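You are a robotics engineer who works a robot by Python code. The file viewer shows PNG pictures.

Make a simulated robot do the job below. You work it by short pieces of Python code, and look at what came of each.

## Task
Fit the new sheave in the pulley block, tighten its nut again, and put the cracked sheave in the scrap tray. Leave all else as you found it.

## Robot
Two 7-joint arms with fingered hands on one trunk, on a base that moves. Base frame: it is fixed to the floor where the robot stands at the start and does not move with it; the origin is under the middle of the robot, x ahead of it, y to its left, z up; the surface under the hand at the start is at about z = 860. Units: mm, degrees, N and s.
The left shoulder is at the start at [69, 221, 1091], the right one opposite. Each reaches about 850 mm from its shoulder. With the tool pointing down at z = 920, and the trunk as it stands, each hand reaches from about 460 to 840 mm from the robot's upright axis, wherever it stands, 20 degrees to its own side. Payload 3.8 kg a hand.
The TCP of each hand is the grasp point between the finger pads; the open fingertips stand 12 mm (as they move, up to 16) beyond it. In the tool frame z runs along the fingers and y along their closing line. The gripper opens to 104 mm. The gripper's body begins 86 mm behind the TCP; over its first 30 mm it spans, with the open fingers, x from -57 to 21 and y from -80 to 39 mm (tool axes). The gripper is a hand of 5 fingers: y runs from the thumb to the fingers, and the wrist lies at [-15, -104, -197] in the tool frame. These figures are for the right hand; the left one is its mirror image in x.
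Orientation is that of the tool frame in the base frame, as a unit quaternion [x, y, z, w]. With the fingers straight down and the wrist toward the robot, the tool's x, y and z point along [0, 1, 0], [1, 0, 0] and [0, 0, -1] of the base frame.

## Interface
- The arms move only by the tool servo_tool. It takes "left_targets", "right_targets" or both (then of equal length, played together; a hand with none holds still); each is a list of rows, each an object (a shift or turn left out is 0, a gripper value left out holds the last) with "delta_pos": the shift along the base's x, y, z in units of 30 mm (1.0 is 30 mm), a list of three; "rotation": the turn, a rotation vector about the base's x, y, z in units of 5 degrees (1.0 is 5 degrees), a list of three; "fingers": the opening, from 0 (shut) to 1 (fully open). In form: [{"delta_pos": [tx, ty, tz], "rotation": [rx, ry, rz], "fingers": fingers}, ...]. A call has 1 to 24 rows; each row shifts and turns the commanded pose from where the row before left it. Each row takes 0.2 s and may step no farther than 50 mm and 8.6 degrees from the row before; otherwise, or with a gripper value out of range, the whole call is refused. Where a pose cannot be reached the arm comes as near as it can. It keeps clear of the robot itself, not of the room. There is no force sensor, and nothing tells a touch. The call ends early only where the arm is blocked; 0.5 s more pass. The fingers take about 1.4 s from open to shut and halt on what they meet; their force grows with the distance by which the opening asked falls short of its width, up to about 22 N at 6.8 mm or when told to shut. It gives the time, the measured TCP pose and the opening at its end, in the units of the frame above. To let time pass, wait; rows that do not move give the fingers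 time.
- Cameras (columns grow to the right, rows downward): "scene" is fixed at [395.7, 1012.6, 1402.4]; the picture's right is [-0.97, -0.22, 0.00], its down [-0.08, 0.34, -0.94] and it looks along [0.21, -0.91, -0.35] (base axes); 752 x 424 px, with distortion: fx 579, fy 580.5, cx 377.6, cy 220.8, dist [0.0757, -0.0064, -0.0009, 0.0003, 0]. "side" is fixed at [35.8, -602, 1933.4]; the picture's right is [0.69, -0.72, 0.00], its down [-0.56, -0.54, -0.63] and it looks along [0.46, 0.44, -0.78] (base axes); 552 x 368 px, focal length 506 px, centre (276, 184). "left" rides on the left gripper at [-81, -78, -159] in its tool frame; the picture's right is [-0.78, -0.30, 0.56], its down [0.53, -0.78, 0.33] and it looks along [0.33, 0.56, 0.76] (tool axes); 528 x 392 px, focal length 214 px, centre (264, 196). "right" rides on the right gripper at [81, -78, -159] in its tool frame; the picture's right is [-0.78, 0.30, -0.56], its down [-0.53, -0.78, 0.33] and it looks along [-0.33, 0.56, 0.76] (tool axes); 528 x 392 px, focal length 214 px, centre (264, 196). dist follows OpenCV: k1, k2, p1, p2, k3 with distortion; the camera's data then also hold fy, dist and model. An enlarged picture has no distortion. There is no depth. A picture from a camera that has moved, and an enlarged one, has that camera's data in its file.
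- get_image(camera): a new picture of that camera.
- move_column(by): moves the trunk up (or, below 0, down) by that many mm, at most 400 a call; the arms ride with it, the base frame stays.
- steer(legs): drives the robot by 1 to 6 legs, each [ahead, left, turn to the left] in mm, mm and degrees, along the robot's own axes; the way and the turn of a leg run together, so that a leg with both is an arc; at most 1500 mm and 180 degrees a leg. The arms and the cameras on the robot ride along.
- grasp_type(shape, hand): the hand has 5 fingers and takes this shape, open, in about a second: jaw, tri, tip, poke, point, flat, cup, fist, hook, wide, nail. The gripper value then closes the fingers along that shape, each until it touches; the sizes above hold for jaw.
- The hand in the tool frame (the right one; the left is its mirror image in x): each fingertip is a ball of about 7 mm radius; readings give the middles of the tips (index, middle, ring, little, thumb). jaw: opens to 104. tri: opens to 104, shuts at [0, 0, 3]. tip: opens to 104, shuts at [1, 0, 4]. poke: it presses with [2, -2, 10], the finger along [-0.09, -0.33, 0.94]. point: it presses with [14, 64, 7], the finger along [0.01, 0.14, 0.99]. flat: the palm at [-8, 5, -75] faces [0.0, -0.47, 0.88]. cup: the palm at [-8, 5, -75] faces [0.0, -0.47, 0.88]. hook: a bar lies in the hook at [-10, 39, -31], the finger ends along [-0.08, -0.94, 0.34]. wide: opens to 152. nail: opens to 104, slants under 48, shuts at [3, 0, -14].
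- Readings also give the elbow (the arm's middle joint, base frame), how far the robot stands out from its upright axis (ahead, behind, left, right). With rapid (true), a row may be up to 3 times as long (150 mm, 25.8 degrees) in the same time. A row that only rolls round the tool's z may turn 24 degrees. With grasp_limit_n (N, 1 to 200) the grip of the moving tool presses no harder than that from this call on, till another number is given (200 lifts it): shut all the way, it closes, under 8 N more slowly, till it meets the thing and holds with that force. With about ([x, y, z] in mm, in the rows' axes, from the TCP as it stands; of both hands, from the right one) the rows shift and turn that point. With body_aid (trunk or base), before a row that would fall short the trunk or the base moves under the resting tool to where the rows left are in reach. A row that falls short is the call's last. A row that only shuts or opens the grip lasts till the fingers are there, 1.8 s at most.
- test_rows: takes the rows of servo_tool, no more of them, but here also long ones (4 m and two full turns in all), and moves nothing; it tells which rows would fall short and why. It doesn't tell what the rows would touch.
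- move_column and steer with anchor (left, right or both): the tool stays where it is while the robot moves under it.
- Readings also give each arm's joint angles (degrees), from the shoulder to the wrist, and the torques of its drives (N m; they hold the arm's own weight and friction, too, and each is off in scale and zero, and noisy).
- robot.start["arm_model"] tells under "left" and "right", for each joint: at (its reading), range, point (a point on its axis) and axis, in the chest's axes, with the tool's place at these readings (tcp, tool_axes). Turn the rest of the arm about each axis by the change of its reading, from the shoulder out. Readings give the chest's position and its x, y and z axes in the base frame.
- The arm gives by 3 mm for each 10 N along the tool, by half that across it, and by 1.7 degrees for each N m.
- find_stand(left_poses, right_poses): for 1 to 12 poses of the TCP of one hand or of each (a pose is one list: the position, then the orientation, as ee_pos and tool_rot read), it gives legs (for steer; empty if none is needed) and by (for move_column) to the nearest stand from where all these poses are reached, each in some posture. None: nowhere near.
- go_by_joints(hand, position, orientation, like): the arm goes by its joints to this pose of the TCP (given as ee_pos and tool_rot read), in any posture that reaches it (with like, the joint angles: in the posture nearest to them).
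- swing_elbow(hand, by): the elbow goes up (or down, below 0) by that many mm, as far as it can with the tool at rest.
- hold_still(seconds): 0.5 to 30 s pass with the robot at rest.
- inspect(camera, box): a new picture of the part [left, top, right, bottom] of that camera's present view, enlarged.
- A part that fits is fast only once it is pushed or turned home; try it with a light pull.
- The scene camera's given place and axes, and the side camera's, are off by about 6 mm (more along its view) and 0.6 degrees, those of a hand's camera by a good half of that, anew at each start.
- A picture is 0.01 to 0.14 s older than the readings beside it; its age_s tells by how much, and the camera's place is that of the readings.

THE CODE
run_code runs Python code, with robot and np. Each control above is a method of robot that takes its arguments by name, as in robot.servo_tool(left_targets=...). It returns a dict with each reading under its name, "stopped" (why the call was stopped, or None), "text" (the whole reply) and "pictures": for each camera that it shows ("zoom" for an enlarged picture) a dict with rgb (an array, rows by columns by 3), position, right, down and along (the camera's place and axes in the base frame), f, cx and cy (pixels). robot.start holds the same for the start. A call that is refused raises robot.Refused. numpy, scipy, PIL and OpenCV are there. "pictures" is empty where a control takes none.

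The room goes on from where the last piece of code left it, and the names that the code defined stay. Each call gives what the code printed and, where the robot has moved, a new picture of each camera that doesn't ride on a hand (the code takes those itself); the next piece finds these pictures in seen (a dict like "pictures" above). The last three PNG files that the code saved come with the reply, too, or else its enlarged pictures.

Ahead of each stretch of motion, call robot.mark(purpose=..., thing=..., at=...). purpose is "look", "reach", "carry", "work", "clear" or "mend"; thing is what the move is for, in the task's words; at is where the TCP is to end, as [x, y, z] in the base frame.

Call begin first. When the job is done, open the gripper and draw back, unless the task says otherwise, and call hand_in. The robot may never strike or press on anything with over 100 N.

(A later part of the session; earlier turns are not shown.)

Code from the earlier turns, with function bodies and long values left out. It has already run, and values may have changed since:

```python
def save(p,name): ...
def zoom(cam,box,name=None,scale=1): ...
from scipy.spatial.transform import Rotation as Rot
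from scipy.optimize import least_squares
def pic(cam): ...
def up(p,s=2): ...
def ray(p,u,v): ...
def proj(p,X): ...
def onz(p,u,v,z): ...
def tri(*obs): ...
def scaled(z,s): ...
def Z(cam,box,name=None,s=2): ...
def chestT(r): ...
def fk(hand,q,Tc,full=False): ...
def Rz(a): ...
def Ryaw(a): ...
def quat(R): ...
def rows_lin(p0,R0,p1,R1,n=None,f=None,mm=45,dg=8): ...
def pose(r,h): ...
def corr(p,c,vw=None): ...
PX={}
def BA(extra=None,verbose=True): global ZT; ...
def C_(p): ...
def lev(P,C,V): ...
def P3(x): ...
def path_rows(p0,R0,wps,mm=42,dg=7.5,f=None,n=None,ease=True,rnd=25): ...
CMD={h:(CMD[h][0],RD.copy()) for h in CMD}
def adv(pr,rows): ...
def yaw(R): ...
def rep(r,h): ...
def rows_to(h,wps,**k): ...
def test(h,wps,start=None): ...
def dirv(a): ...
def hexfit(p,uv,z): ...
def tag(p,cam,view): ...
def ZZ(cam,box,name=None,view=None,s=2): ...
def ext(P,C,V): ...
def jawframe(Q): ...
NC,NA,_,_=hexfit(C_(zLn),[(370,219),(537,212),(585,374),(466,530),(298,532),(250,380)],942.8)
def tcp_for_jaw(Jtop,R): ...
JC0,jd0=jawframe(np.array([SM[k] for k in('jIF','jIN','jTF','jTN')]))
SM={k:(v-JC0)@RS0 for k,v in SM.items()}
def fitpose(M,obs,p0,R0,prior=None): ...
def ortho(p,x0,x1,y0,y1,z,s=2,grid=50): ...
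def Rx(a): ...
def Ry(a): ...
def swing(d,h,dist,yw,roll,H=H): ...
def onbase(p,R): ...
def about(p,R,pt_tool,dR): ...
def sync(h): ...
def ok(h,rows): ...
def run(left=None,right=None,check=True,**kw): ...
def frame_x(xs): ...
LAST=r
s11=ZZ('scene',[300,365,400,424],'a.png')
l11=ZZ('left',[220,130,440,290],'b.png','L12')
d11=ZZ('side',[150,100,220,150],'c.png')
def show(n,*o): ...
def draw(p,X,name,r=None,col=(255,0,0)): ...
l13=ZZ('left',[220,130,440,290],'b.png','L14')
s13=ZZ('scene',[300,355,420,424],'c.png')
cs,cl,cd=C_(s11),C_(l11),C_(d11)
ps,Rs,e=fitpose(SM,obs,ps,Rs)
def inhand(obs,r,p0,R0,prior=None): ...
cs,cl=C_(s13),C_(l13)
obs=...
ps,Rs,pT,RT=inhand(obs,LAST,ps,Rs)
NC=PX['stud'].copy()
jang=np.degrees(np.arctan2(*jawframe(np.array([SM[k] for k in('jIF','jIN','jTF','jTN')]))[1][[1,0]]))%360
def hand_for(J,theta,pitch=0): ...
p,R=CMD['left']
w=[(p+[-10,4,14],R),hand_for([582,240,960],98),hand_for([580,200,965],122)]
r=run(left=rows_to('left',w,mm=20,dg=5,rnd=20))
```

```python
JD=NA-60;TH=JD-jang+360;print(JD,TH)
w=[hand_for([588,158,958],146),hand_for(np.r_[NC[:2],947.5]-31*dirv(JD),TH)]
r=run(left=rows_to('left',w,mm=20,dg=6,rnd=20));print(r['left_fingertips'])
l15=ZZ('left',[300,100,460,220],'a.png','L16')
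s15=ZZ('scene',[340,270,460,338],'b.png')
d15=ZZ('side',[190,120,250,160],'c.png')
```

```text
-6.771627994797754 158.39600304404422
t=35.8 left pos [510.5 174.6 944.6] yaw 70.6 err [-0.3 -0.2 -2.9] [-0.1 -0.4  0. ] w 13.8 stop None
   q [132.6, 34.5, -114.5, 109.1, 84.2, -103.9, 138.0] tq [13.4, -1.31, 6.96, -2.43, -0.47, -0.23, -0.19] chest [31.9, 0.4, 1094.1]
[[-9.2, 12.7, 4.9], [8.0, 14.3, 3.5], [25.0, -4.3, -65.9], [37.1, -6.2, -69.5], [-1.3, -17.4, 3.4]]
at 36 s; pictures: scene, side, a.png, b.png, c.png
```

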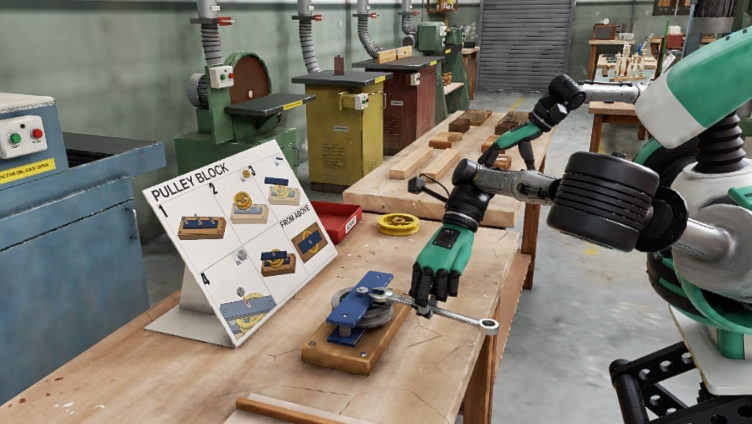

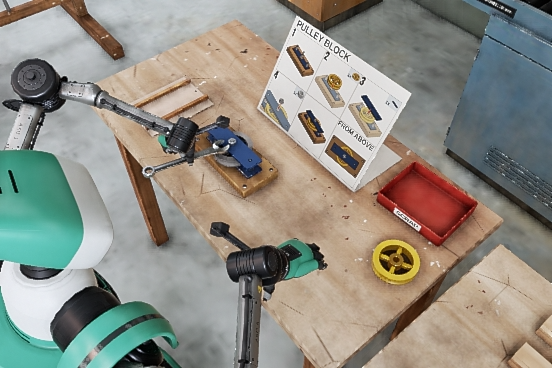

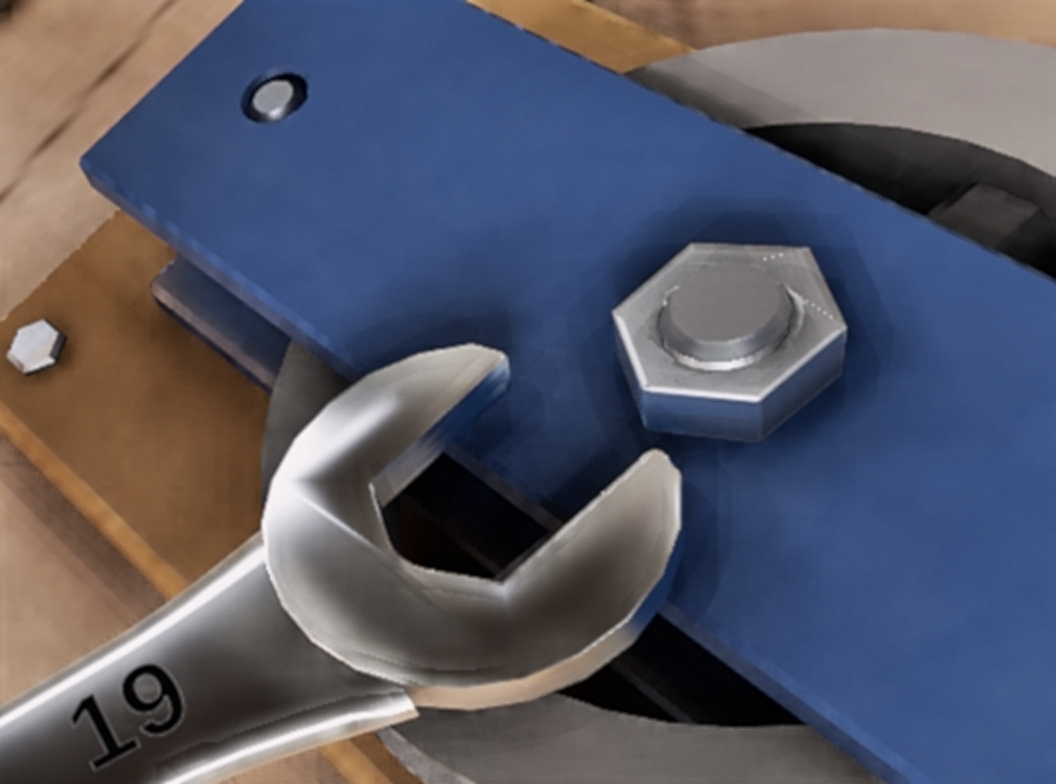

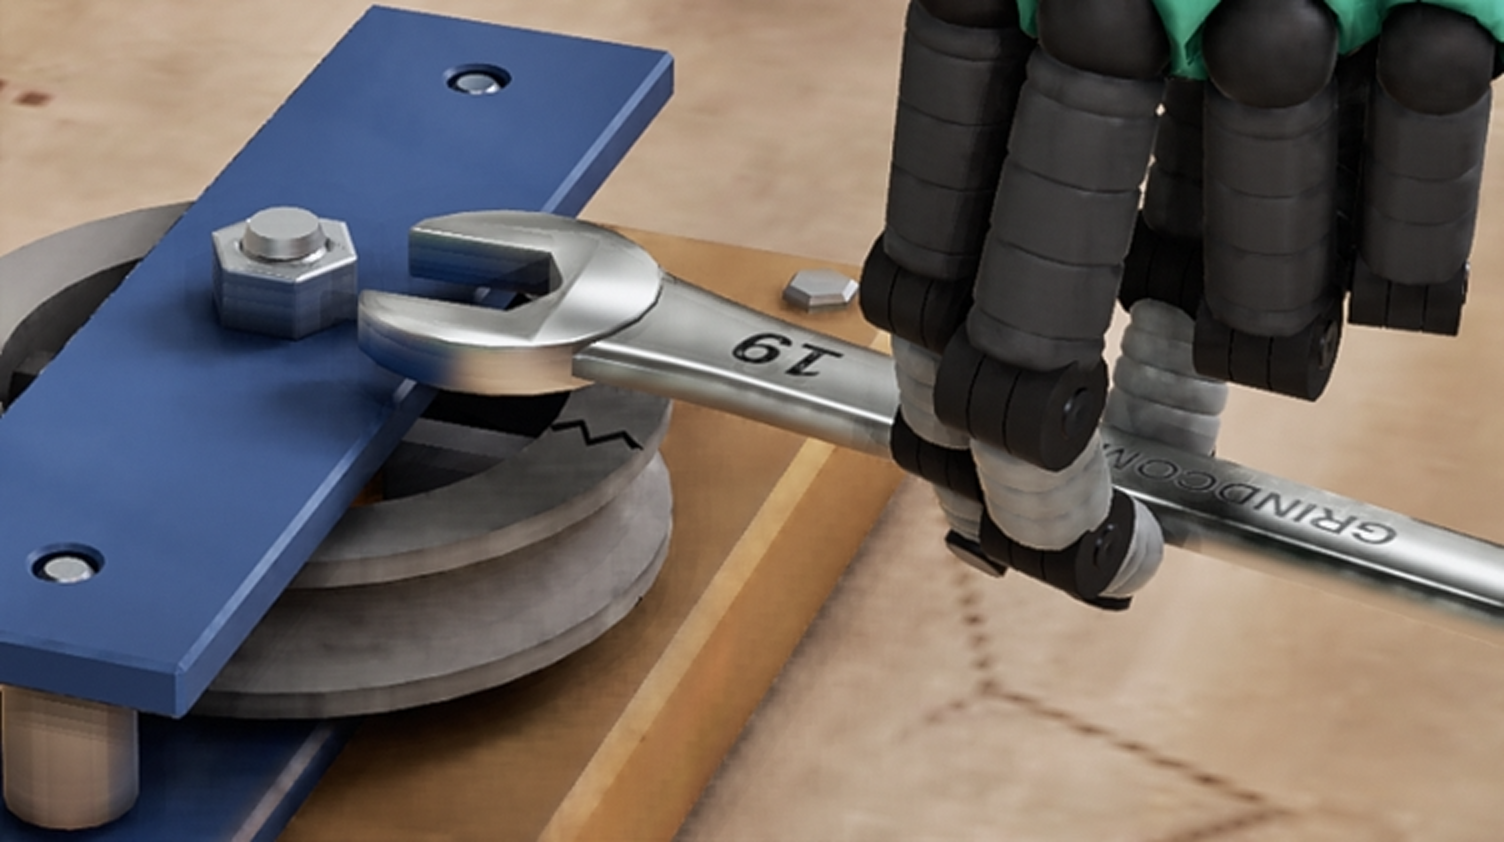

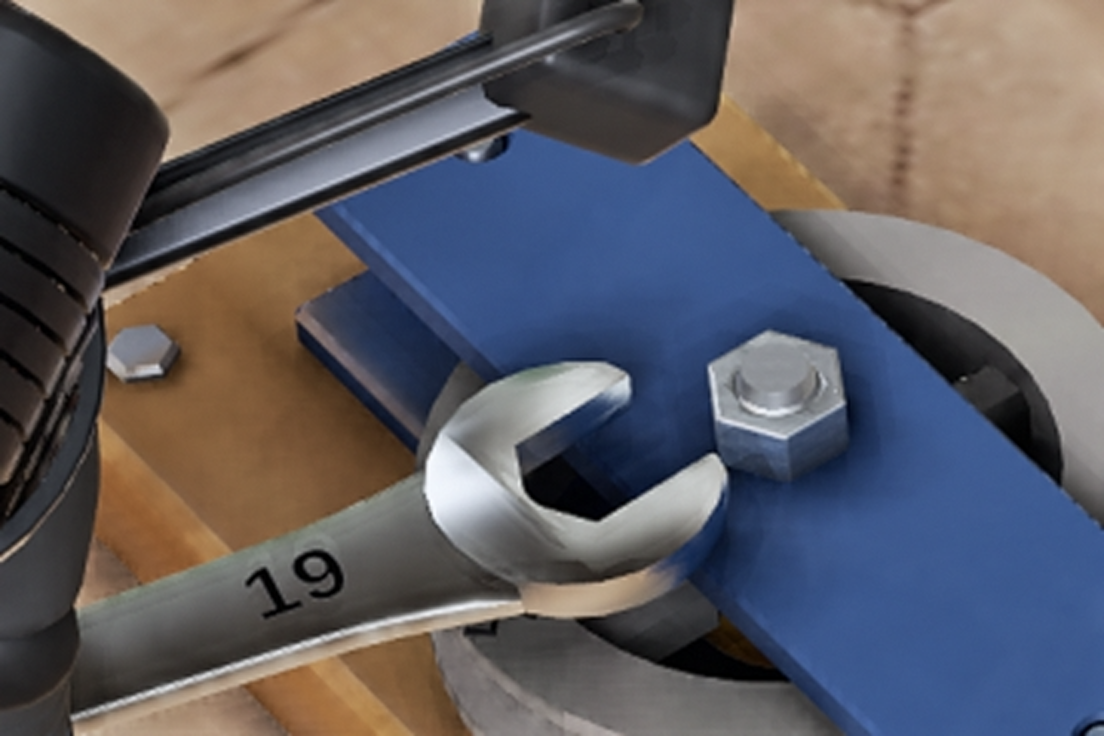

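```python
cs,cl,cd=C_(s15),C_(l15),C_(d15)
def realign(p,marks):
    # shift a hand camera sideways to its rays so that known landmarks fit
    def res(x):
        q=dict(p);q['position']=p['position']+x
        return np.r_[np.concatenate([proj(q,X)[0]-[u,v] for X,u,v in marks])/2,x/2]
    s=least_squares(res,np.zeros(3));q=dict(p);q['position']=p['position']+s.x
    print('cam shift',s.x,'res',np.round(s.fun[:-3]*2,0));return q
cl=realign(cl,[(PX['stud'],727,303),(PX['pinL'],274,97),(PX['cLn'],81,159),(PX['bLn'],33,346)])
print('stud',tri((cs,282,222),(cl,727,303),(cd,776,367)))
print(hexfit(cl,[(693,242),(808,247),(846,327),(761,402),(643,391),(613,316)],942.7))
obs=[(cl,'jTF',505,355),(cl,'jIF',371,484),(cl,'jIN',501,582),(cl,'jTN',652,450),(cl,'nine',156,686),
(cs,'jTF',359,291),(cs,'jTN',411,227),(cs,'jIN',553,253),(cs,'nine',762,347),(cs,'G',1372,535),
(cd,'jTF',629,377),(cd,'jTN',714,454),(cd,'jIN',598,520),(cd,'jIF',517,445),(cd,'nine',321,568)]
ps,Rs,pT,RT=inhand(obs,LAST,np.r_[600,140,946],Rz(158))
Q=np.array([onz(cl,u,v,ps[2]) for u,v in [(371,484),(501,582),(505,355),(652,450)]]);print(Q)
jc,jd=jawframe(Q);print(jc,np.degrees(np.arctan2(jd[1],jd[0])))
```

```text
cam shift [-0.6  0.7 -1.1] res [-0. -0.  1. -1. -3.  2.  2. -1.]
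stud (array([632. , 135.6, 946.4]), [0.1, 0.1, 0.0])
(array([631.9, 135.9, 942.7]), np.float64(53.82655734405789), array([11.3, 11.2, 10.9, 11.2, 11.1, 10.9]), array([52.3, 54.3, 53.9, 53.4, 53.6, 55.4]))
world [600.3 142.1 945.1] dir/pitch/roll [159.7  -0.   -0.3] res [ 1.  1.  0. -1.  3. -1.  7.  0. -4.  2.  4. -0. -0.  0. -3. -3. -7.  6.  4. -1. -2. -2. -0. -1. -1.  1. -3.  1. -5. -1.]
tool [-95.4  -0.7   4.1] [0.9 2.8 1.1] handle at x=0 [ 0.2 -0.5  2.9]
[[595.6 152.5 945.1]
 [593.7 133.  945.1]
 [616.6 151.1 945.1]
 [614.4 130.9 945.1]]
[600.2 142.3 945.1] -4.629400288931421
at 36 s; pictures: none, as the robot has not moved
```

```python
def move_part(h,pcur,ptar,dR,**k):
    """shift/turn the commanded pose so that the held part's point pcur goes to ptar, turning by dR"""
    pm,Rm=pose(LAST,h);pc,Rc=CMD[h]
    pn=P3(ptar)+dR@(pm-pcur)
    return (pc+(pn-pm),dR@Rc)
NC=P3([631.9,135.8,946.5]);JD=-6.4
w=move_part('left',ps,np.r_[NC[:2],941.5]-23.5*dirv(JD),Rz(-1.2))
r=run(left=rows_to('left',[w],n=3))
l16=ZZ('left',[300,100,460,220],'a.png','L17')
s16=ZZ('scene',[340,275,410,315],'b.png')
```

```text
t=36.9 left pos [519.8 172.6 942. ] yaw 69.4 err [ 0.1 -0.3 -1.9] [ 0.  -0.3  0.1] w 13.8 stop None
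   q [131.7, 33.8, -114.6, 107.3, 83.1, -102.9, 136.1] tq [14.16, -1.56, 6.83, -2.4, -0.44, -0.3, -0.13] chest [31.6, 0.4, 1094.2]
at 37 s; pictures: scene, side, a.png, b.png
```

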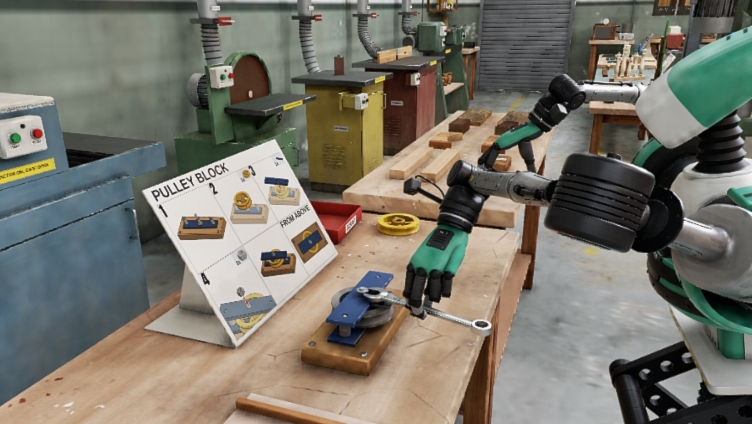

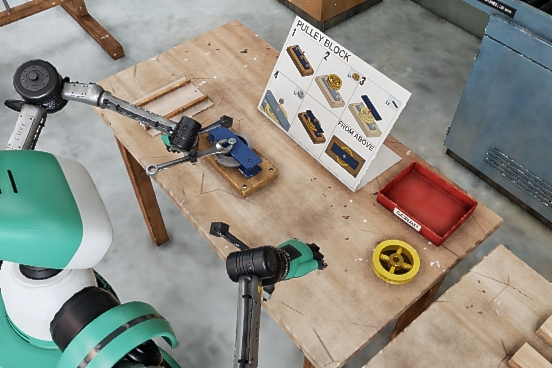

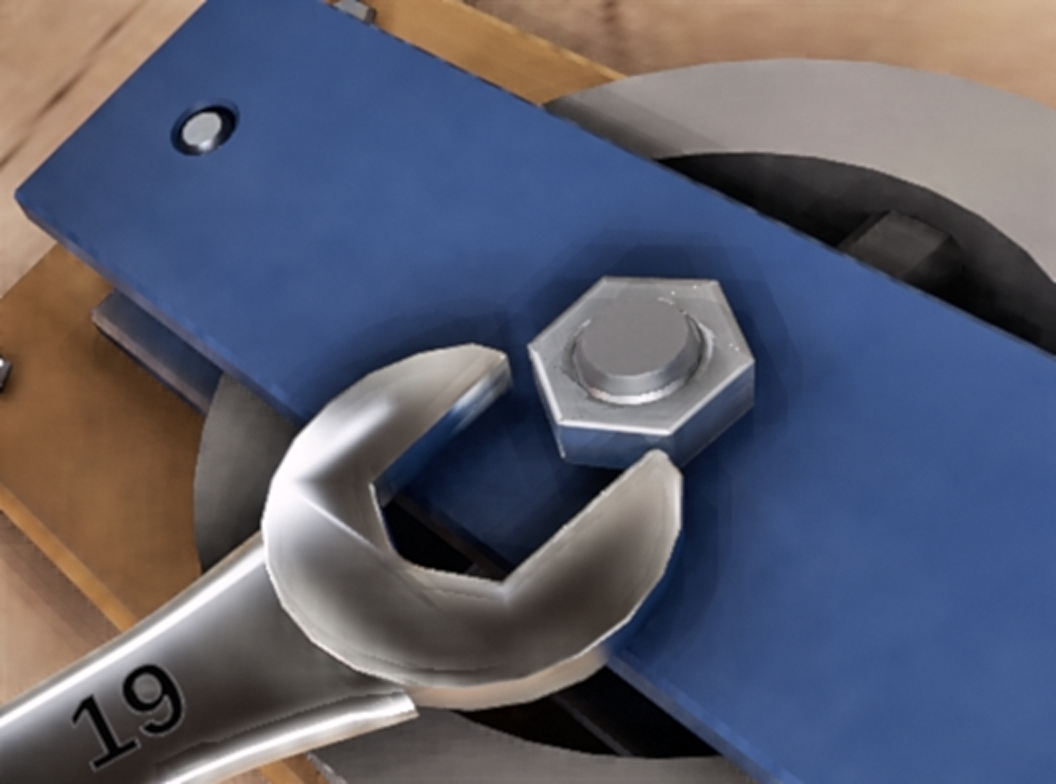

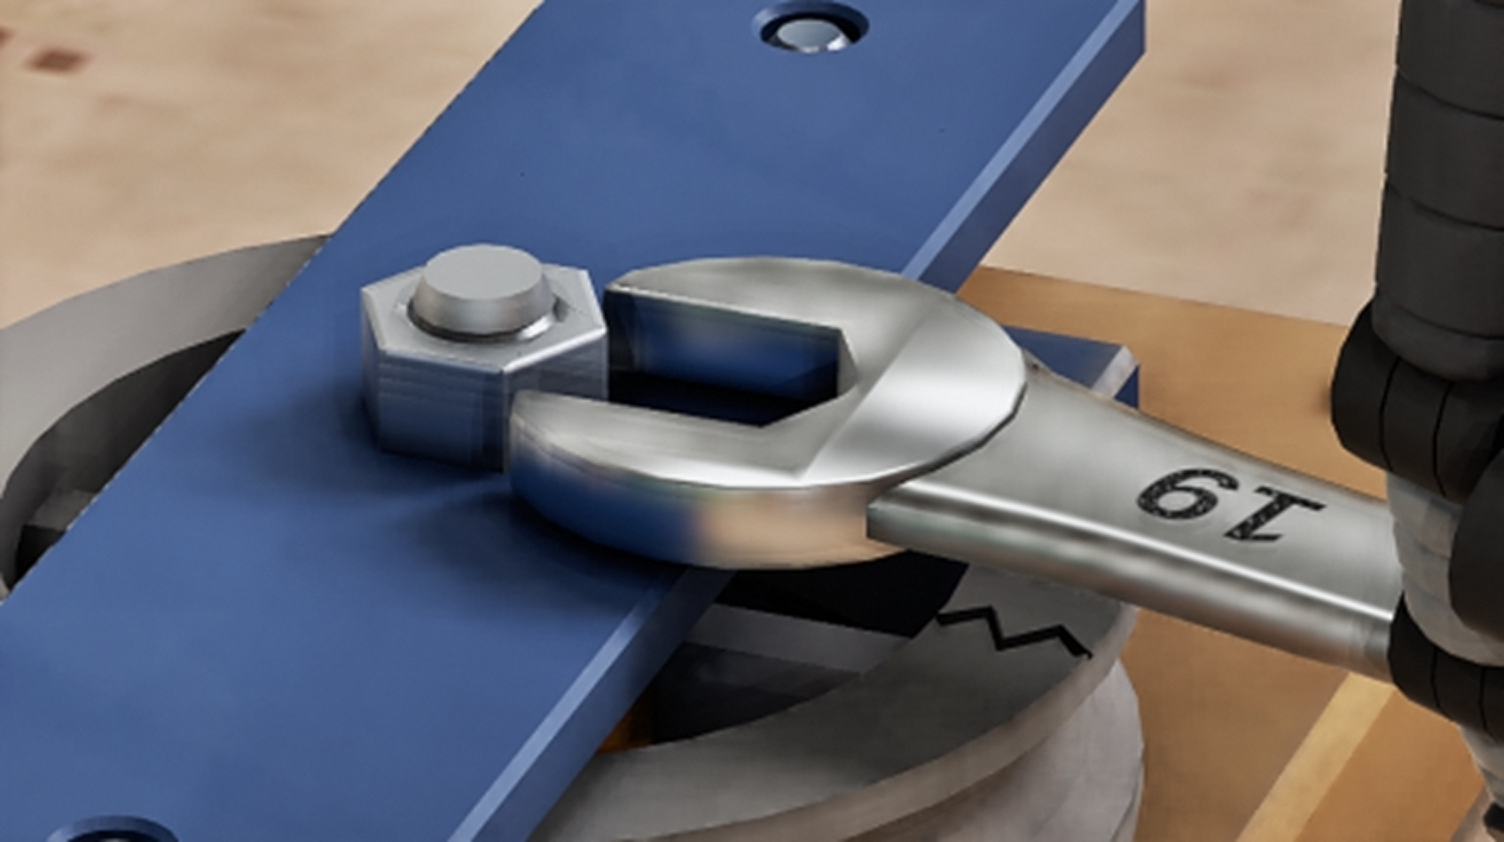

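```python
cs,cl=C_(s16),realign(C_(l16),[(PX['stud'],636,338),(PX['pinL'],204,128),(PX['cLn'],16,195)])
nc,na,_,_=hexfit(cl,[(604,277),(718,280),(754,361),(667,434),(553,424),(528,348)],942.7);print(nc,na)
obs=[(cl,'jTF',505,355),(cl,'jIF',371,484),(cl,'jIN',501,582),(cl,'jTN',652,450),(cl,'nine',156,686),
(cs,'jTF',516,391),(cs,'jTN',607,290),(cs,'jIN',838,330),(cs,'jIF',765,427),(cs,'nine',1173,494)]
ps,Rs,e=fitpose(SM,obs,ps,Rs,prior=lambda p,R:[R[2,0]*300,R[2,1]*100]);print(ps,Rot.from_matrix(Rs).as_euler('ZYX',degrees=True),np.round(e))
Q=np.array([onz(cl,u,v,ps[2]) for u,v in [(371,484),(501,582),(505,355),(652,450)]])
u_=dirv(na-60);v_=dirv(na+30);print([((q-nc)@u_,(q-nc)@v_) for q in Q])
```

```text
cam shift [-0.6  0.8  0.4] res [ 0. -1.  1.  2. -1. -1.]
[631.9 136.  942.7] 53.04028654847399
[609.3 139.2 942. ] [159.   -0.7  -1.4] [-1.  0. -1. -2.  2. -1.  5.  0. -5.  1.  3.  0. -2. -1.  1. -2. -4.  0.  4.  3.  4. -2.]
[(np.float64(-28.5714859618962), np.float64(10.138183365108528)), (np.float64(-28.39421136772929), np.float64(-9.479987930268145)), (np.float64(-7.486954657709795), np.float64(10.988782609114734)), (np.float64(-7.595630793976314), np.float64(-9.378636335834488))]
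at 37 s; pictures: none, as the robot has not moved
```

```python
robot.mark(purpose='work',thing='nut',at=[543,169,941])
p,R=CMD['left']
w=[(p+u_*3-v_*0.7+[0,0,-.6],R),(p+u_*24-v_*0.6+[0,0,-.8],R)]
r=run(left=rows_to('left',w,mm=6,rnd=2));print(r['left_fingertips'])
l17=ZZ('left',[300,100,460,220],'a.png','L18')
s17=ZZ('scene',[340,275,440,331],'b.png')
```

```text
t=38.5 left pos [541.2 169.1 941.1] yaw 69.5 err [-2.3 -0.3 -2. ] [-0.1 -0.1  0.2] w 15.2 stop None
   q [130.1, 31.5, -114.4, 101.8, 82.1, -101.9, 133.3] tq [14.61, -2.09, 7.33, -2.87, -0.76, 0.06, -0.13] chest [31.4, 0.5, 1094.2]
[[-8.2, 14.1, 4.2], [8.7, 15.3, 4.2], [25.0, -4.3, -65.9], [37.1, -6.2, -69.5], [-0.1, -16.2, 2.6]]
at 38 s; pictures: scene, side, a.png, b.png
```

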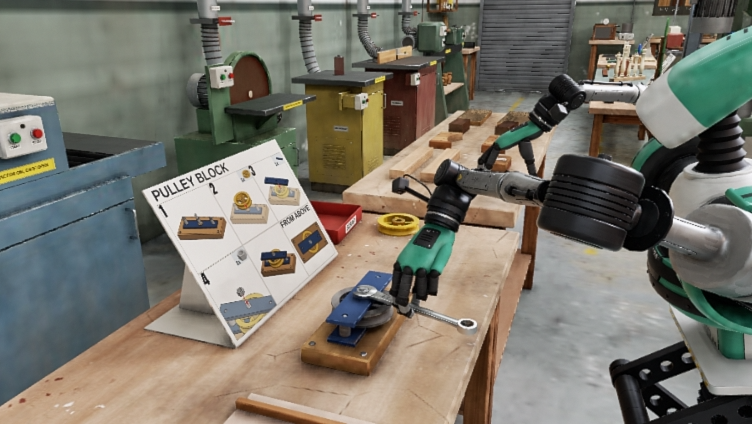

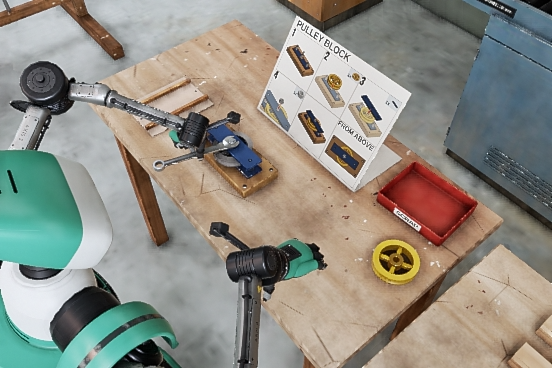

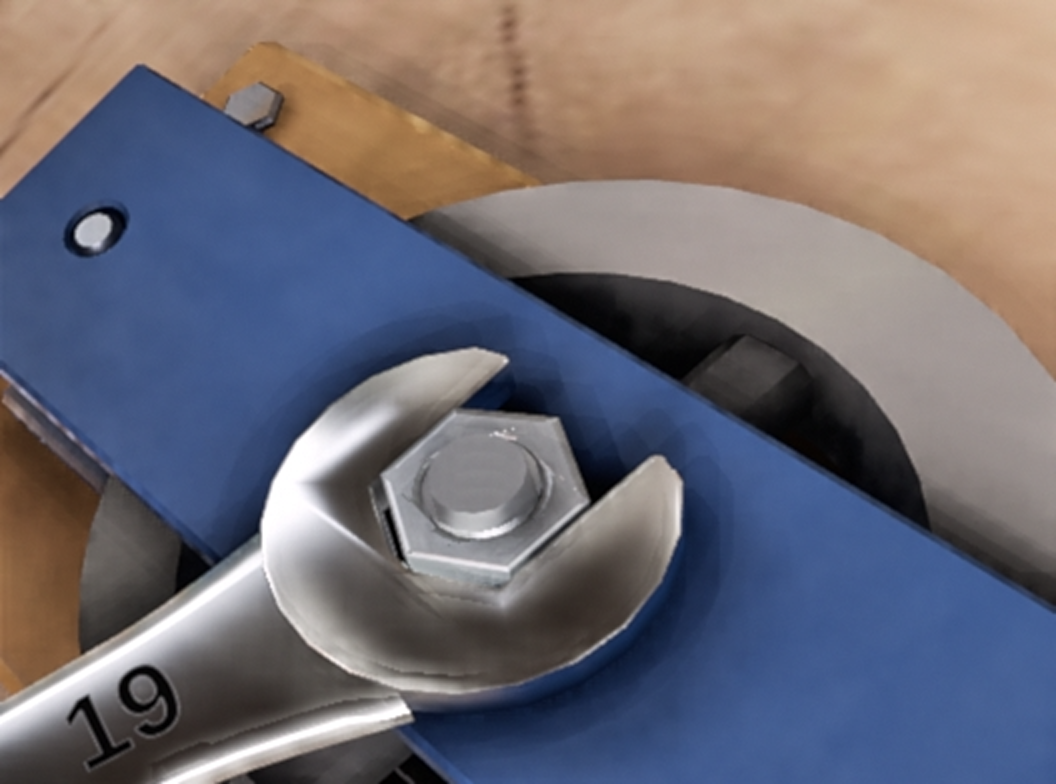

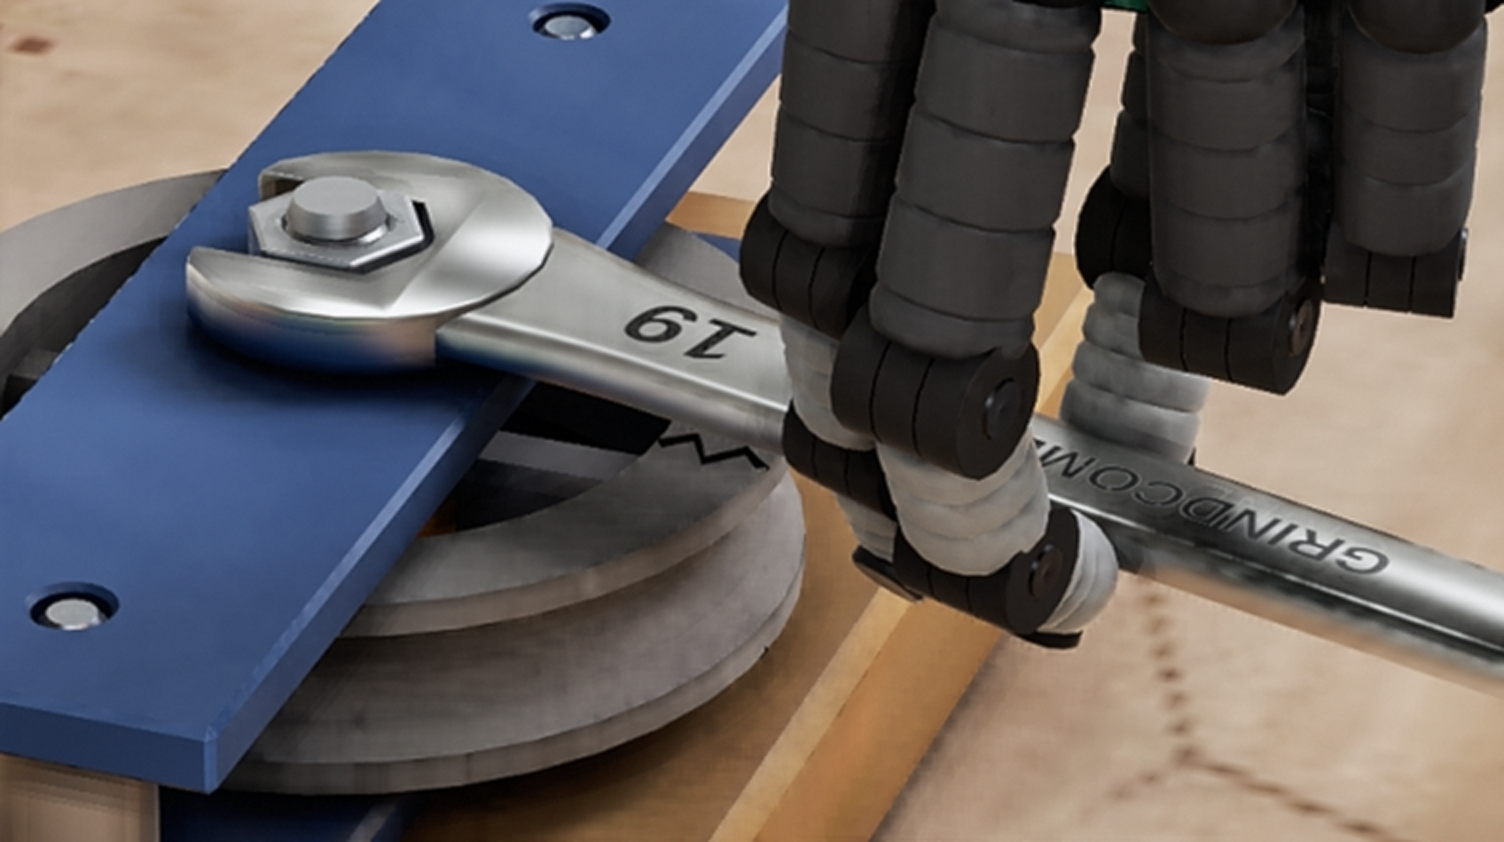

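```python
def arc_rows(h,c,ang,n,dz=0,f=None):
    p,R=CMD[h];rows=[]
    for i in range(n):
        a=ang/n;p2=P3([c[0],c[1],p[2]])+Rz(a)@(p-[c[0],c[1],p[2]])+[0,0,dz/n]
        r={'delta_pos':[float(v) for v in (p2-p)/30],'rotation':[0,0,a/5]}
        if f is not None:r['fingers']=f
        rows.append(r);p=p2
    return rows
NH=NC+[0.6,-0.8,0]   # the nut's axis as the left hand's readings have it here
r=run(left=arc_rows('left',NH,8,4));print(r['left_fingertips'])
l18=ZZ('left',[240,100,460,265],'a.png','L19')
s18=ZZ('scene',[340,275,440,331],'b.png')
```

```text
t=39.7 left pos [539.2 157.6 940.9] yaw 77.6 err [-0.4  0.9 -2.2] [ 0.1 -0.4  0.3] w 16.1 stop None
   q [128.3, 26.8, -114.4, 97.2, 86.1, -105.0, 140.8] tq [16.48, -0.89, 7.62, -2.9, -0.91, 0.16, -0.02] chest [29.4, 0.8, 1098.1]
[[-8.2, 14.1, 4.2], [8.7, 15.3, 4.2], [25.0, -4.3, -65.9], [37.1, -6.2, -69.5], [-0.7, -15.8, 2.1]]
at 40 s; pictures: scene, side, a.png, b.png
```

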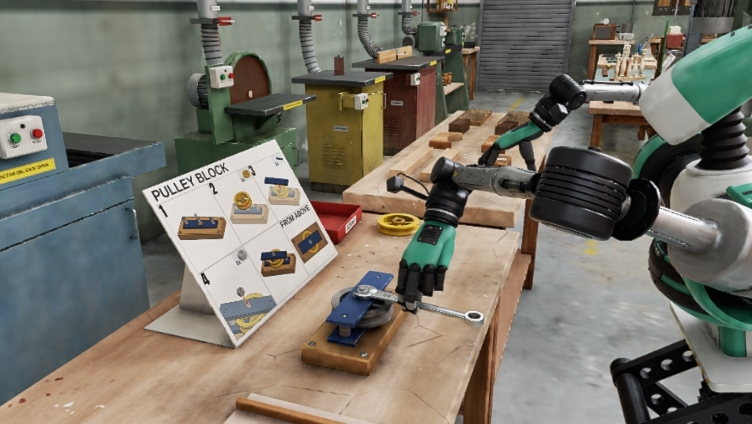

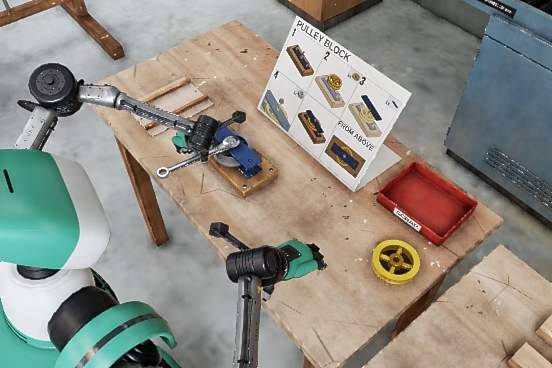

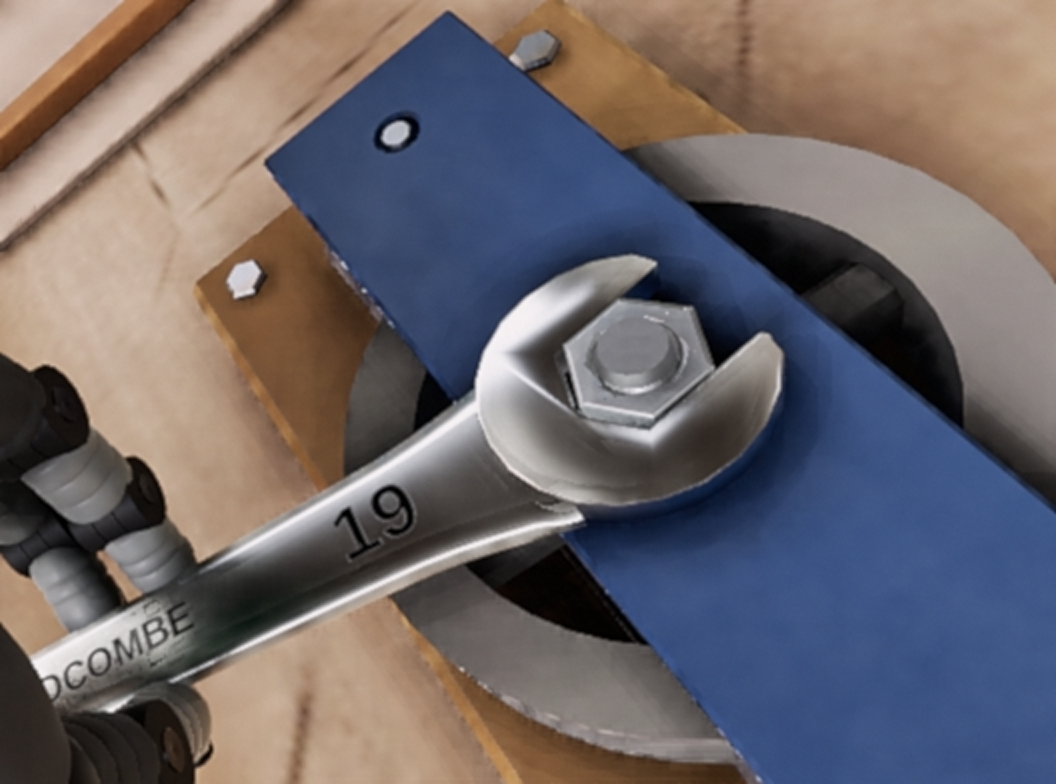

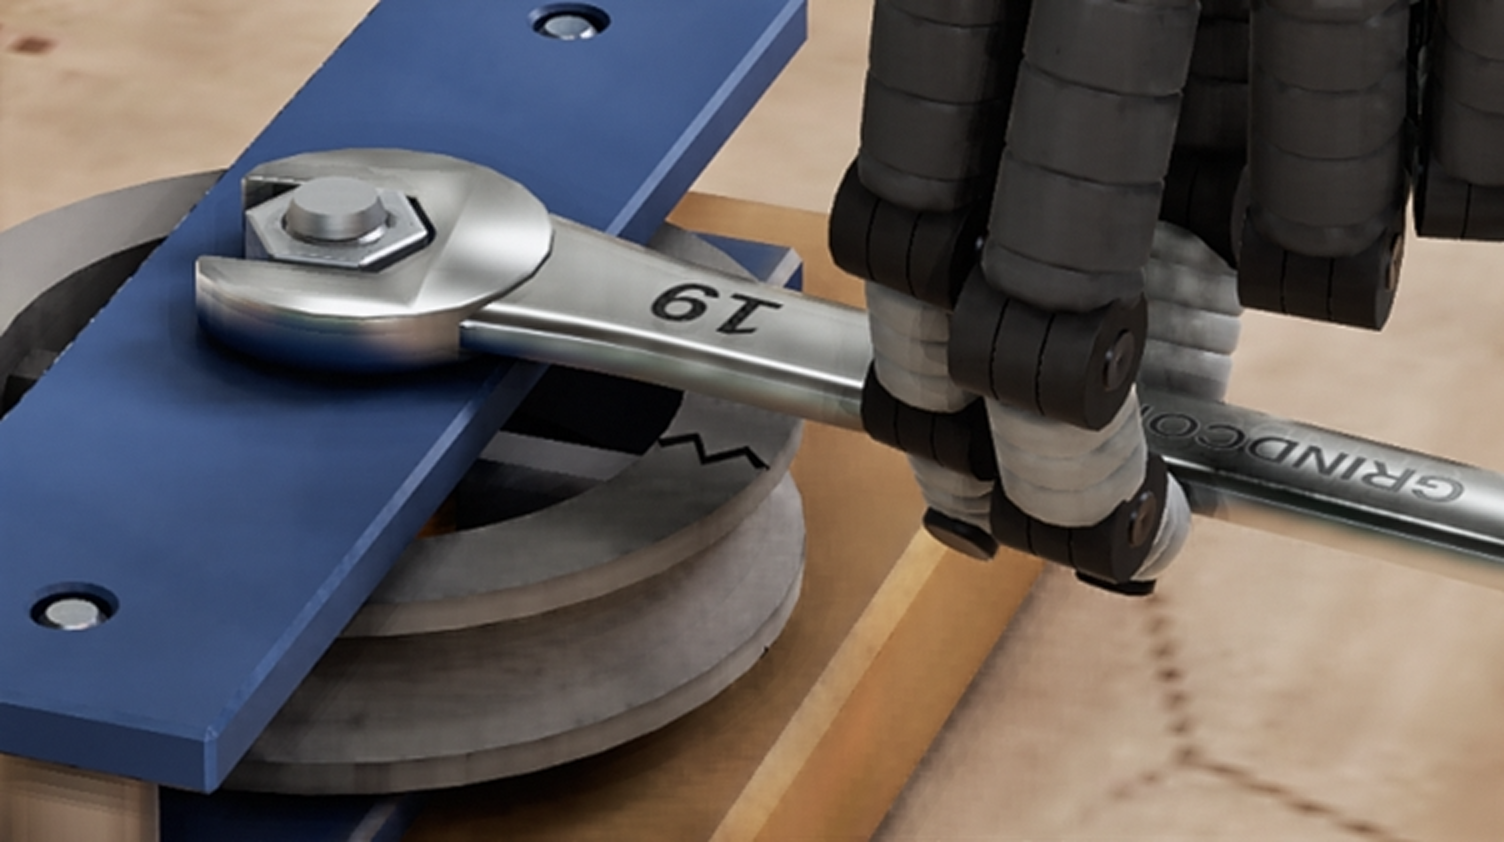

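```python
print(hexfit(C_(l18),[(622,297),(691,306),(716,367),(653,422),(582,411),(562,349)],942.7))
for a in (44,40,36,32,28):
    rows=arc_rows('left',NH,a,int(a/4))
    if ok('left',rows):break
print(a)
r=run(left=rows);print(r['left_fingertips'])
l19=ZZ('left',[240,100,460,265],'a.png','L20')
s19=ZZ('scene',[340,265,440,321],'b.png')
```

```text
(array([632.4, 134.9, 942.7]), np.float64(1.156123947870406), array([11.5, 11.2, 11.1, 11.3, 11.5, 11.3]), array([56.9,  3.5,  2.3, 58.2,  4.3,  1.7]))
44
t=42.4 left pos [550.1  85.9 940.6] yaw 121.5 err [-0.5 -0.2 -2.5] [ 0.2 -0.1  0.2] w 16.0 stop None
   q [123.5, 1.2, -120.6, 57.8, 114.7, -115.9, 168.0] tq [17.32, 1.12, 4.32, -4.38, -0.58, -0.49, -0.03] chest [29.4, 0.5, 1097.9]
[[-9.2, 12.9, 4.2], [9.0, 13.8, 4.2], [25.0, -4.3, -65.9], [37.1, -6.2, -69.5], [-0.7, -15.8, 2.1]]
at 42 s; pictures: scene, side, a.png, b.png
```

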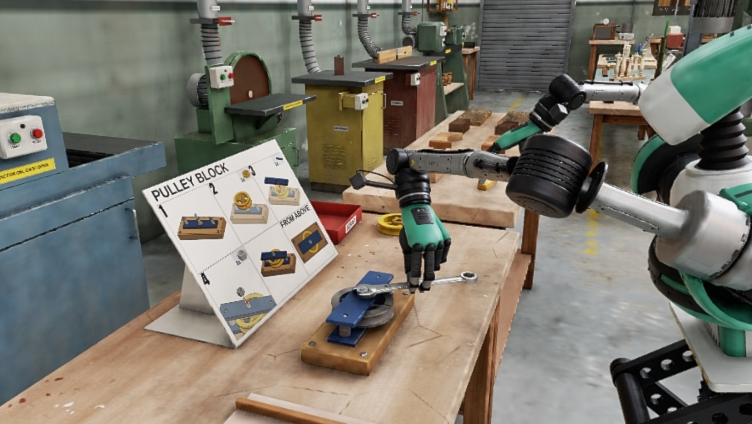

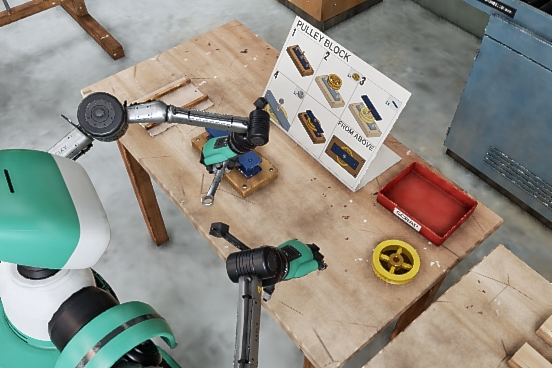

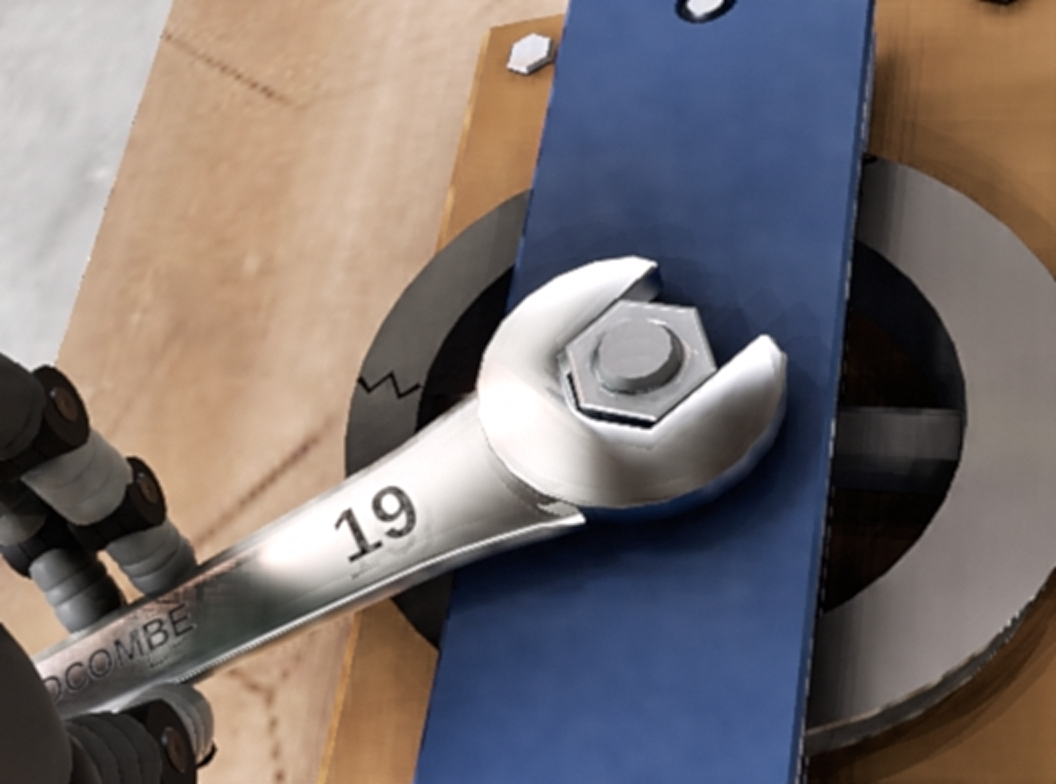

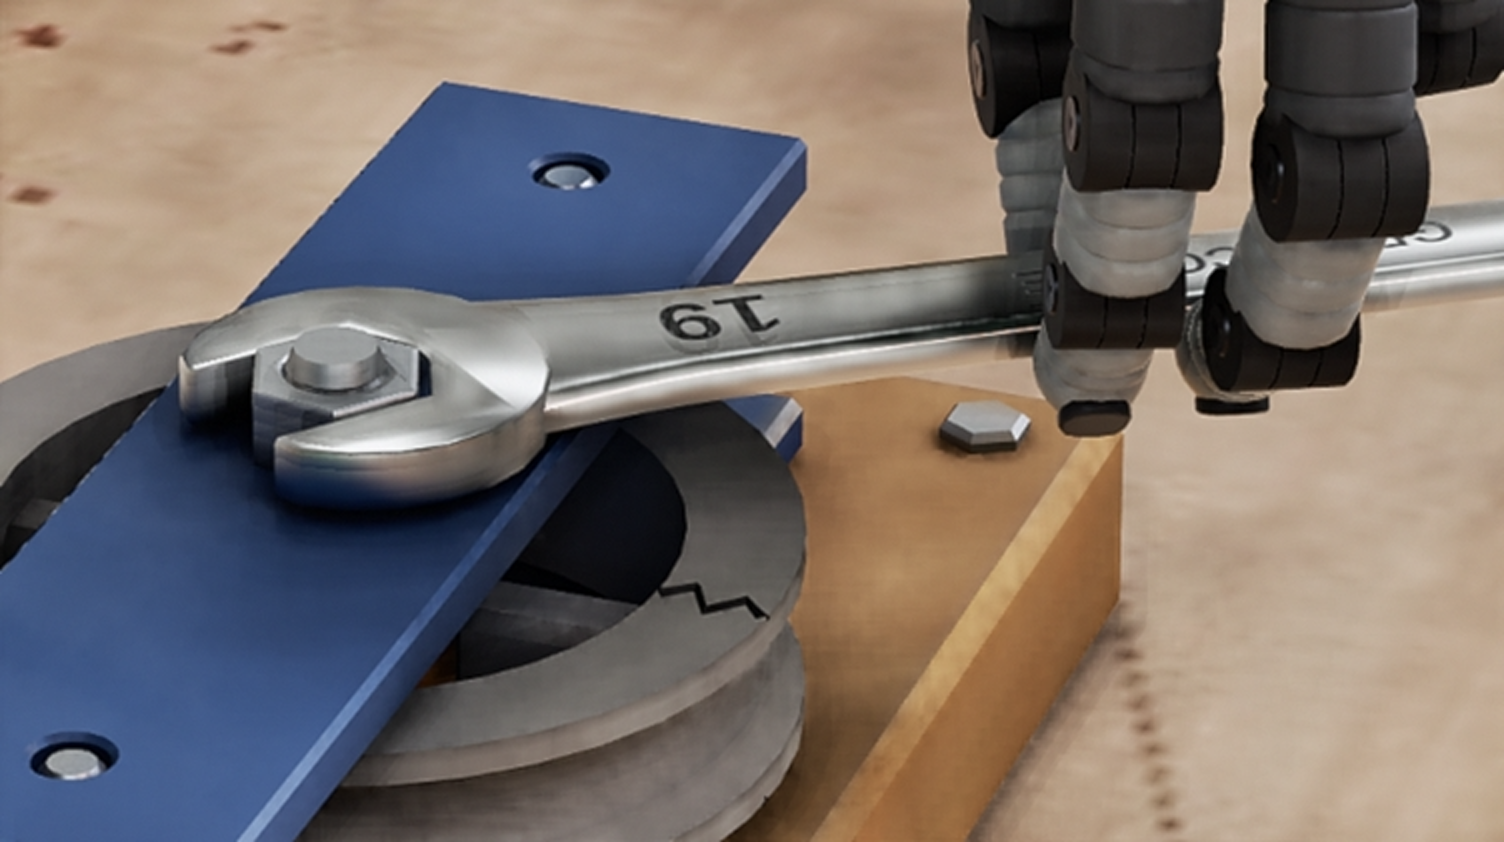

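```python
nc,na,_,_=hexfit(C_(l19),[(625,300),(695,307),(718,366),(654,419),(584,405),(565,348)],942.9);print(nc,na)
NA1=na
p,R=CMD['left'];jdw=dirv(yaw(R)-75.5)
pa,Ra=about(p,R,pT,Rz(-1.5))
Jh=lambda J,th:hand_for(J,th)
w1=[(pa,Ra),(pa-jdw*22+[0,0,1],Ra)]
w2=[(pa-jdw*28+[0,0,14],Ra),Jh([606,135,975],185),Jh([630,215,975],140),Jh([685,320,950],92),Jh(JC0+[0,0,25],83.6)]
rows=rows_to('left',w1,mm=8,rnd=2,ease=False)
rows+=path_rows(*w1[-1],w2,mm=32,dg=7,rnd=30);print(len(rows))
test('left',w1+w2)
robot.mark(purpose='carry',thing='spanner',at=[float(v) for v in Jh(JC0,83.6)[0]])
r=run(left=rows);print(r['left_fingertips'])
l20=ZZ('left',[220,130,440,290],'a.png','L21')
s20=ZZ('scene',[210,355,330,424],'b.png')
d20=ZZ('side',[155,65,225,120],'c.png')
```

```text
[633.6 134.2 942.9] 44.076284016484855
23
every row is in reach
left fingertips at the last pose, as now bent (base frame): [[715.0, 426.0, 905.0], [718.0, 444.0, 904.0], [701.0, 465.0, 972.0], [700.0, 477.0, 977.0], [687.0, 438.0, 906.0]]
t=47.8 left pos [703.4 436.4 907.8] yaw -5.5 err [-0.3  1.1 -2.2] [-0.3 -0.1  0.1] w 15.7 stop None
   q [112.0, 51.6, -107.2, 51.1, 109.9, -49.3, -10.0] tq [16.5, -2.78, 7.07, -1.37, 0.51, 1.25, -0.16] chest [30.1, 0.2, 1097.9]
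[[-9.2, 12.9, 4.2], [9.0, 13.8, 4.2], [25.0, -4.3, -65.9], [37.1, -6.2, -69.5], [0.5, -16.2, 3.4]]
at 48 s; pictures: scene, side, a.png, b.png, c.png
```

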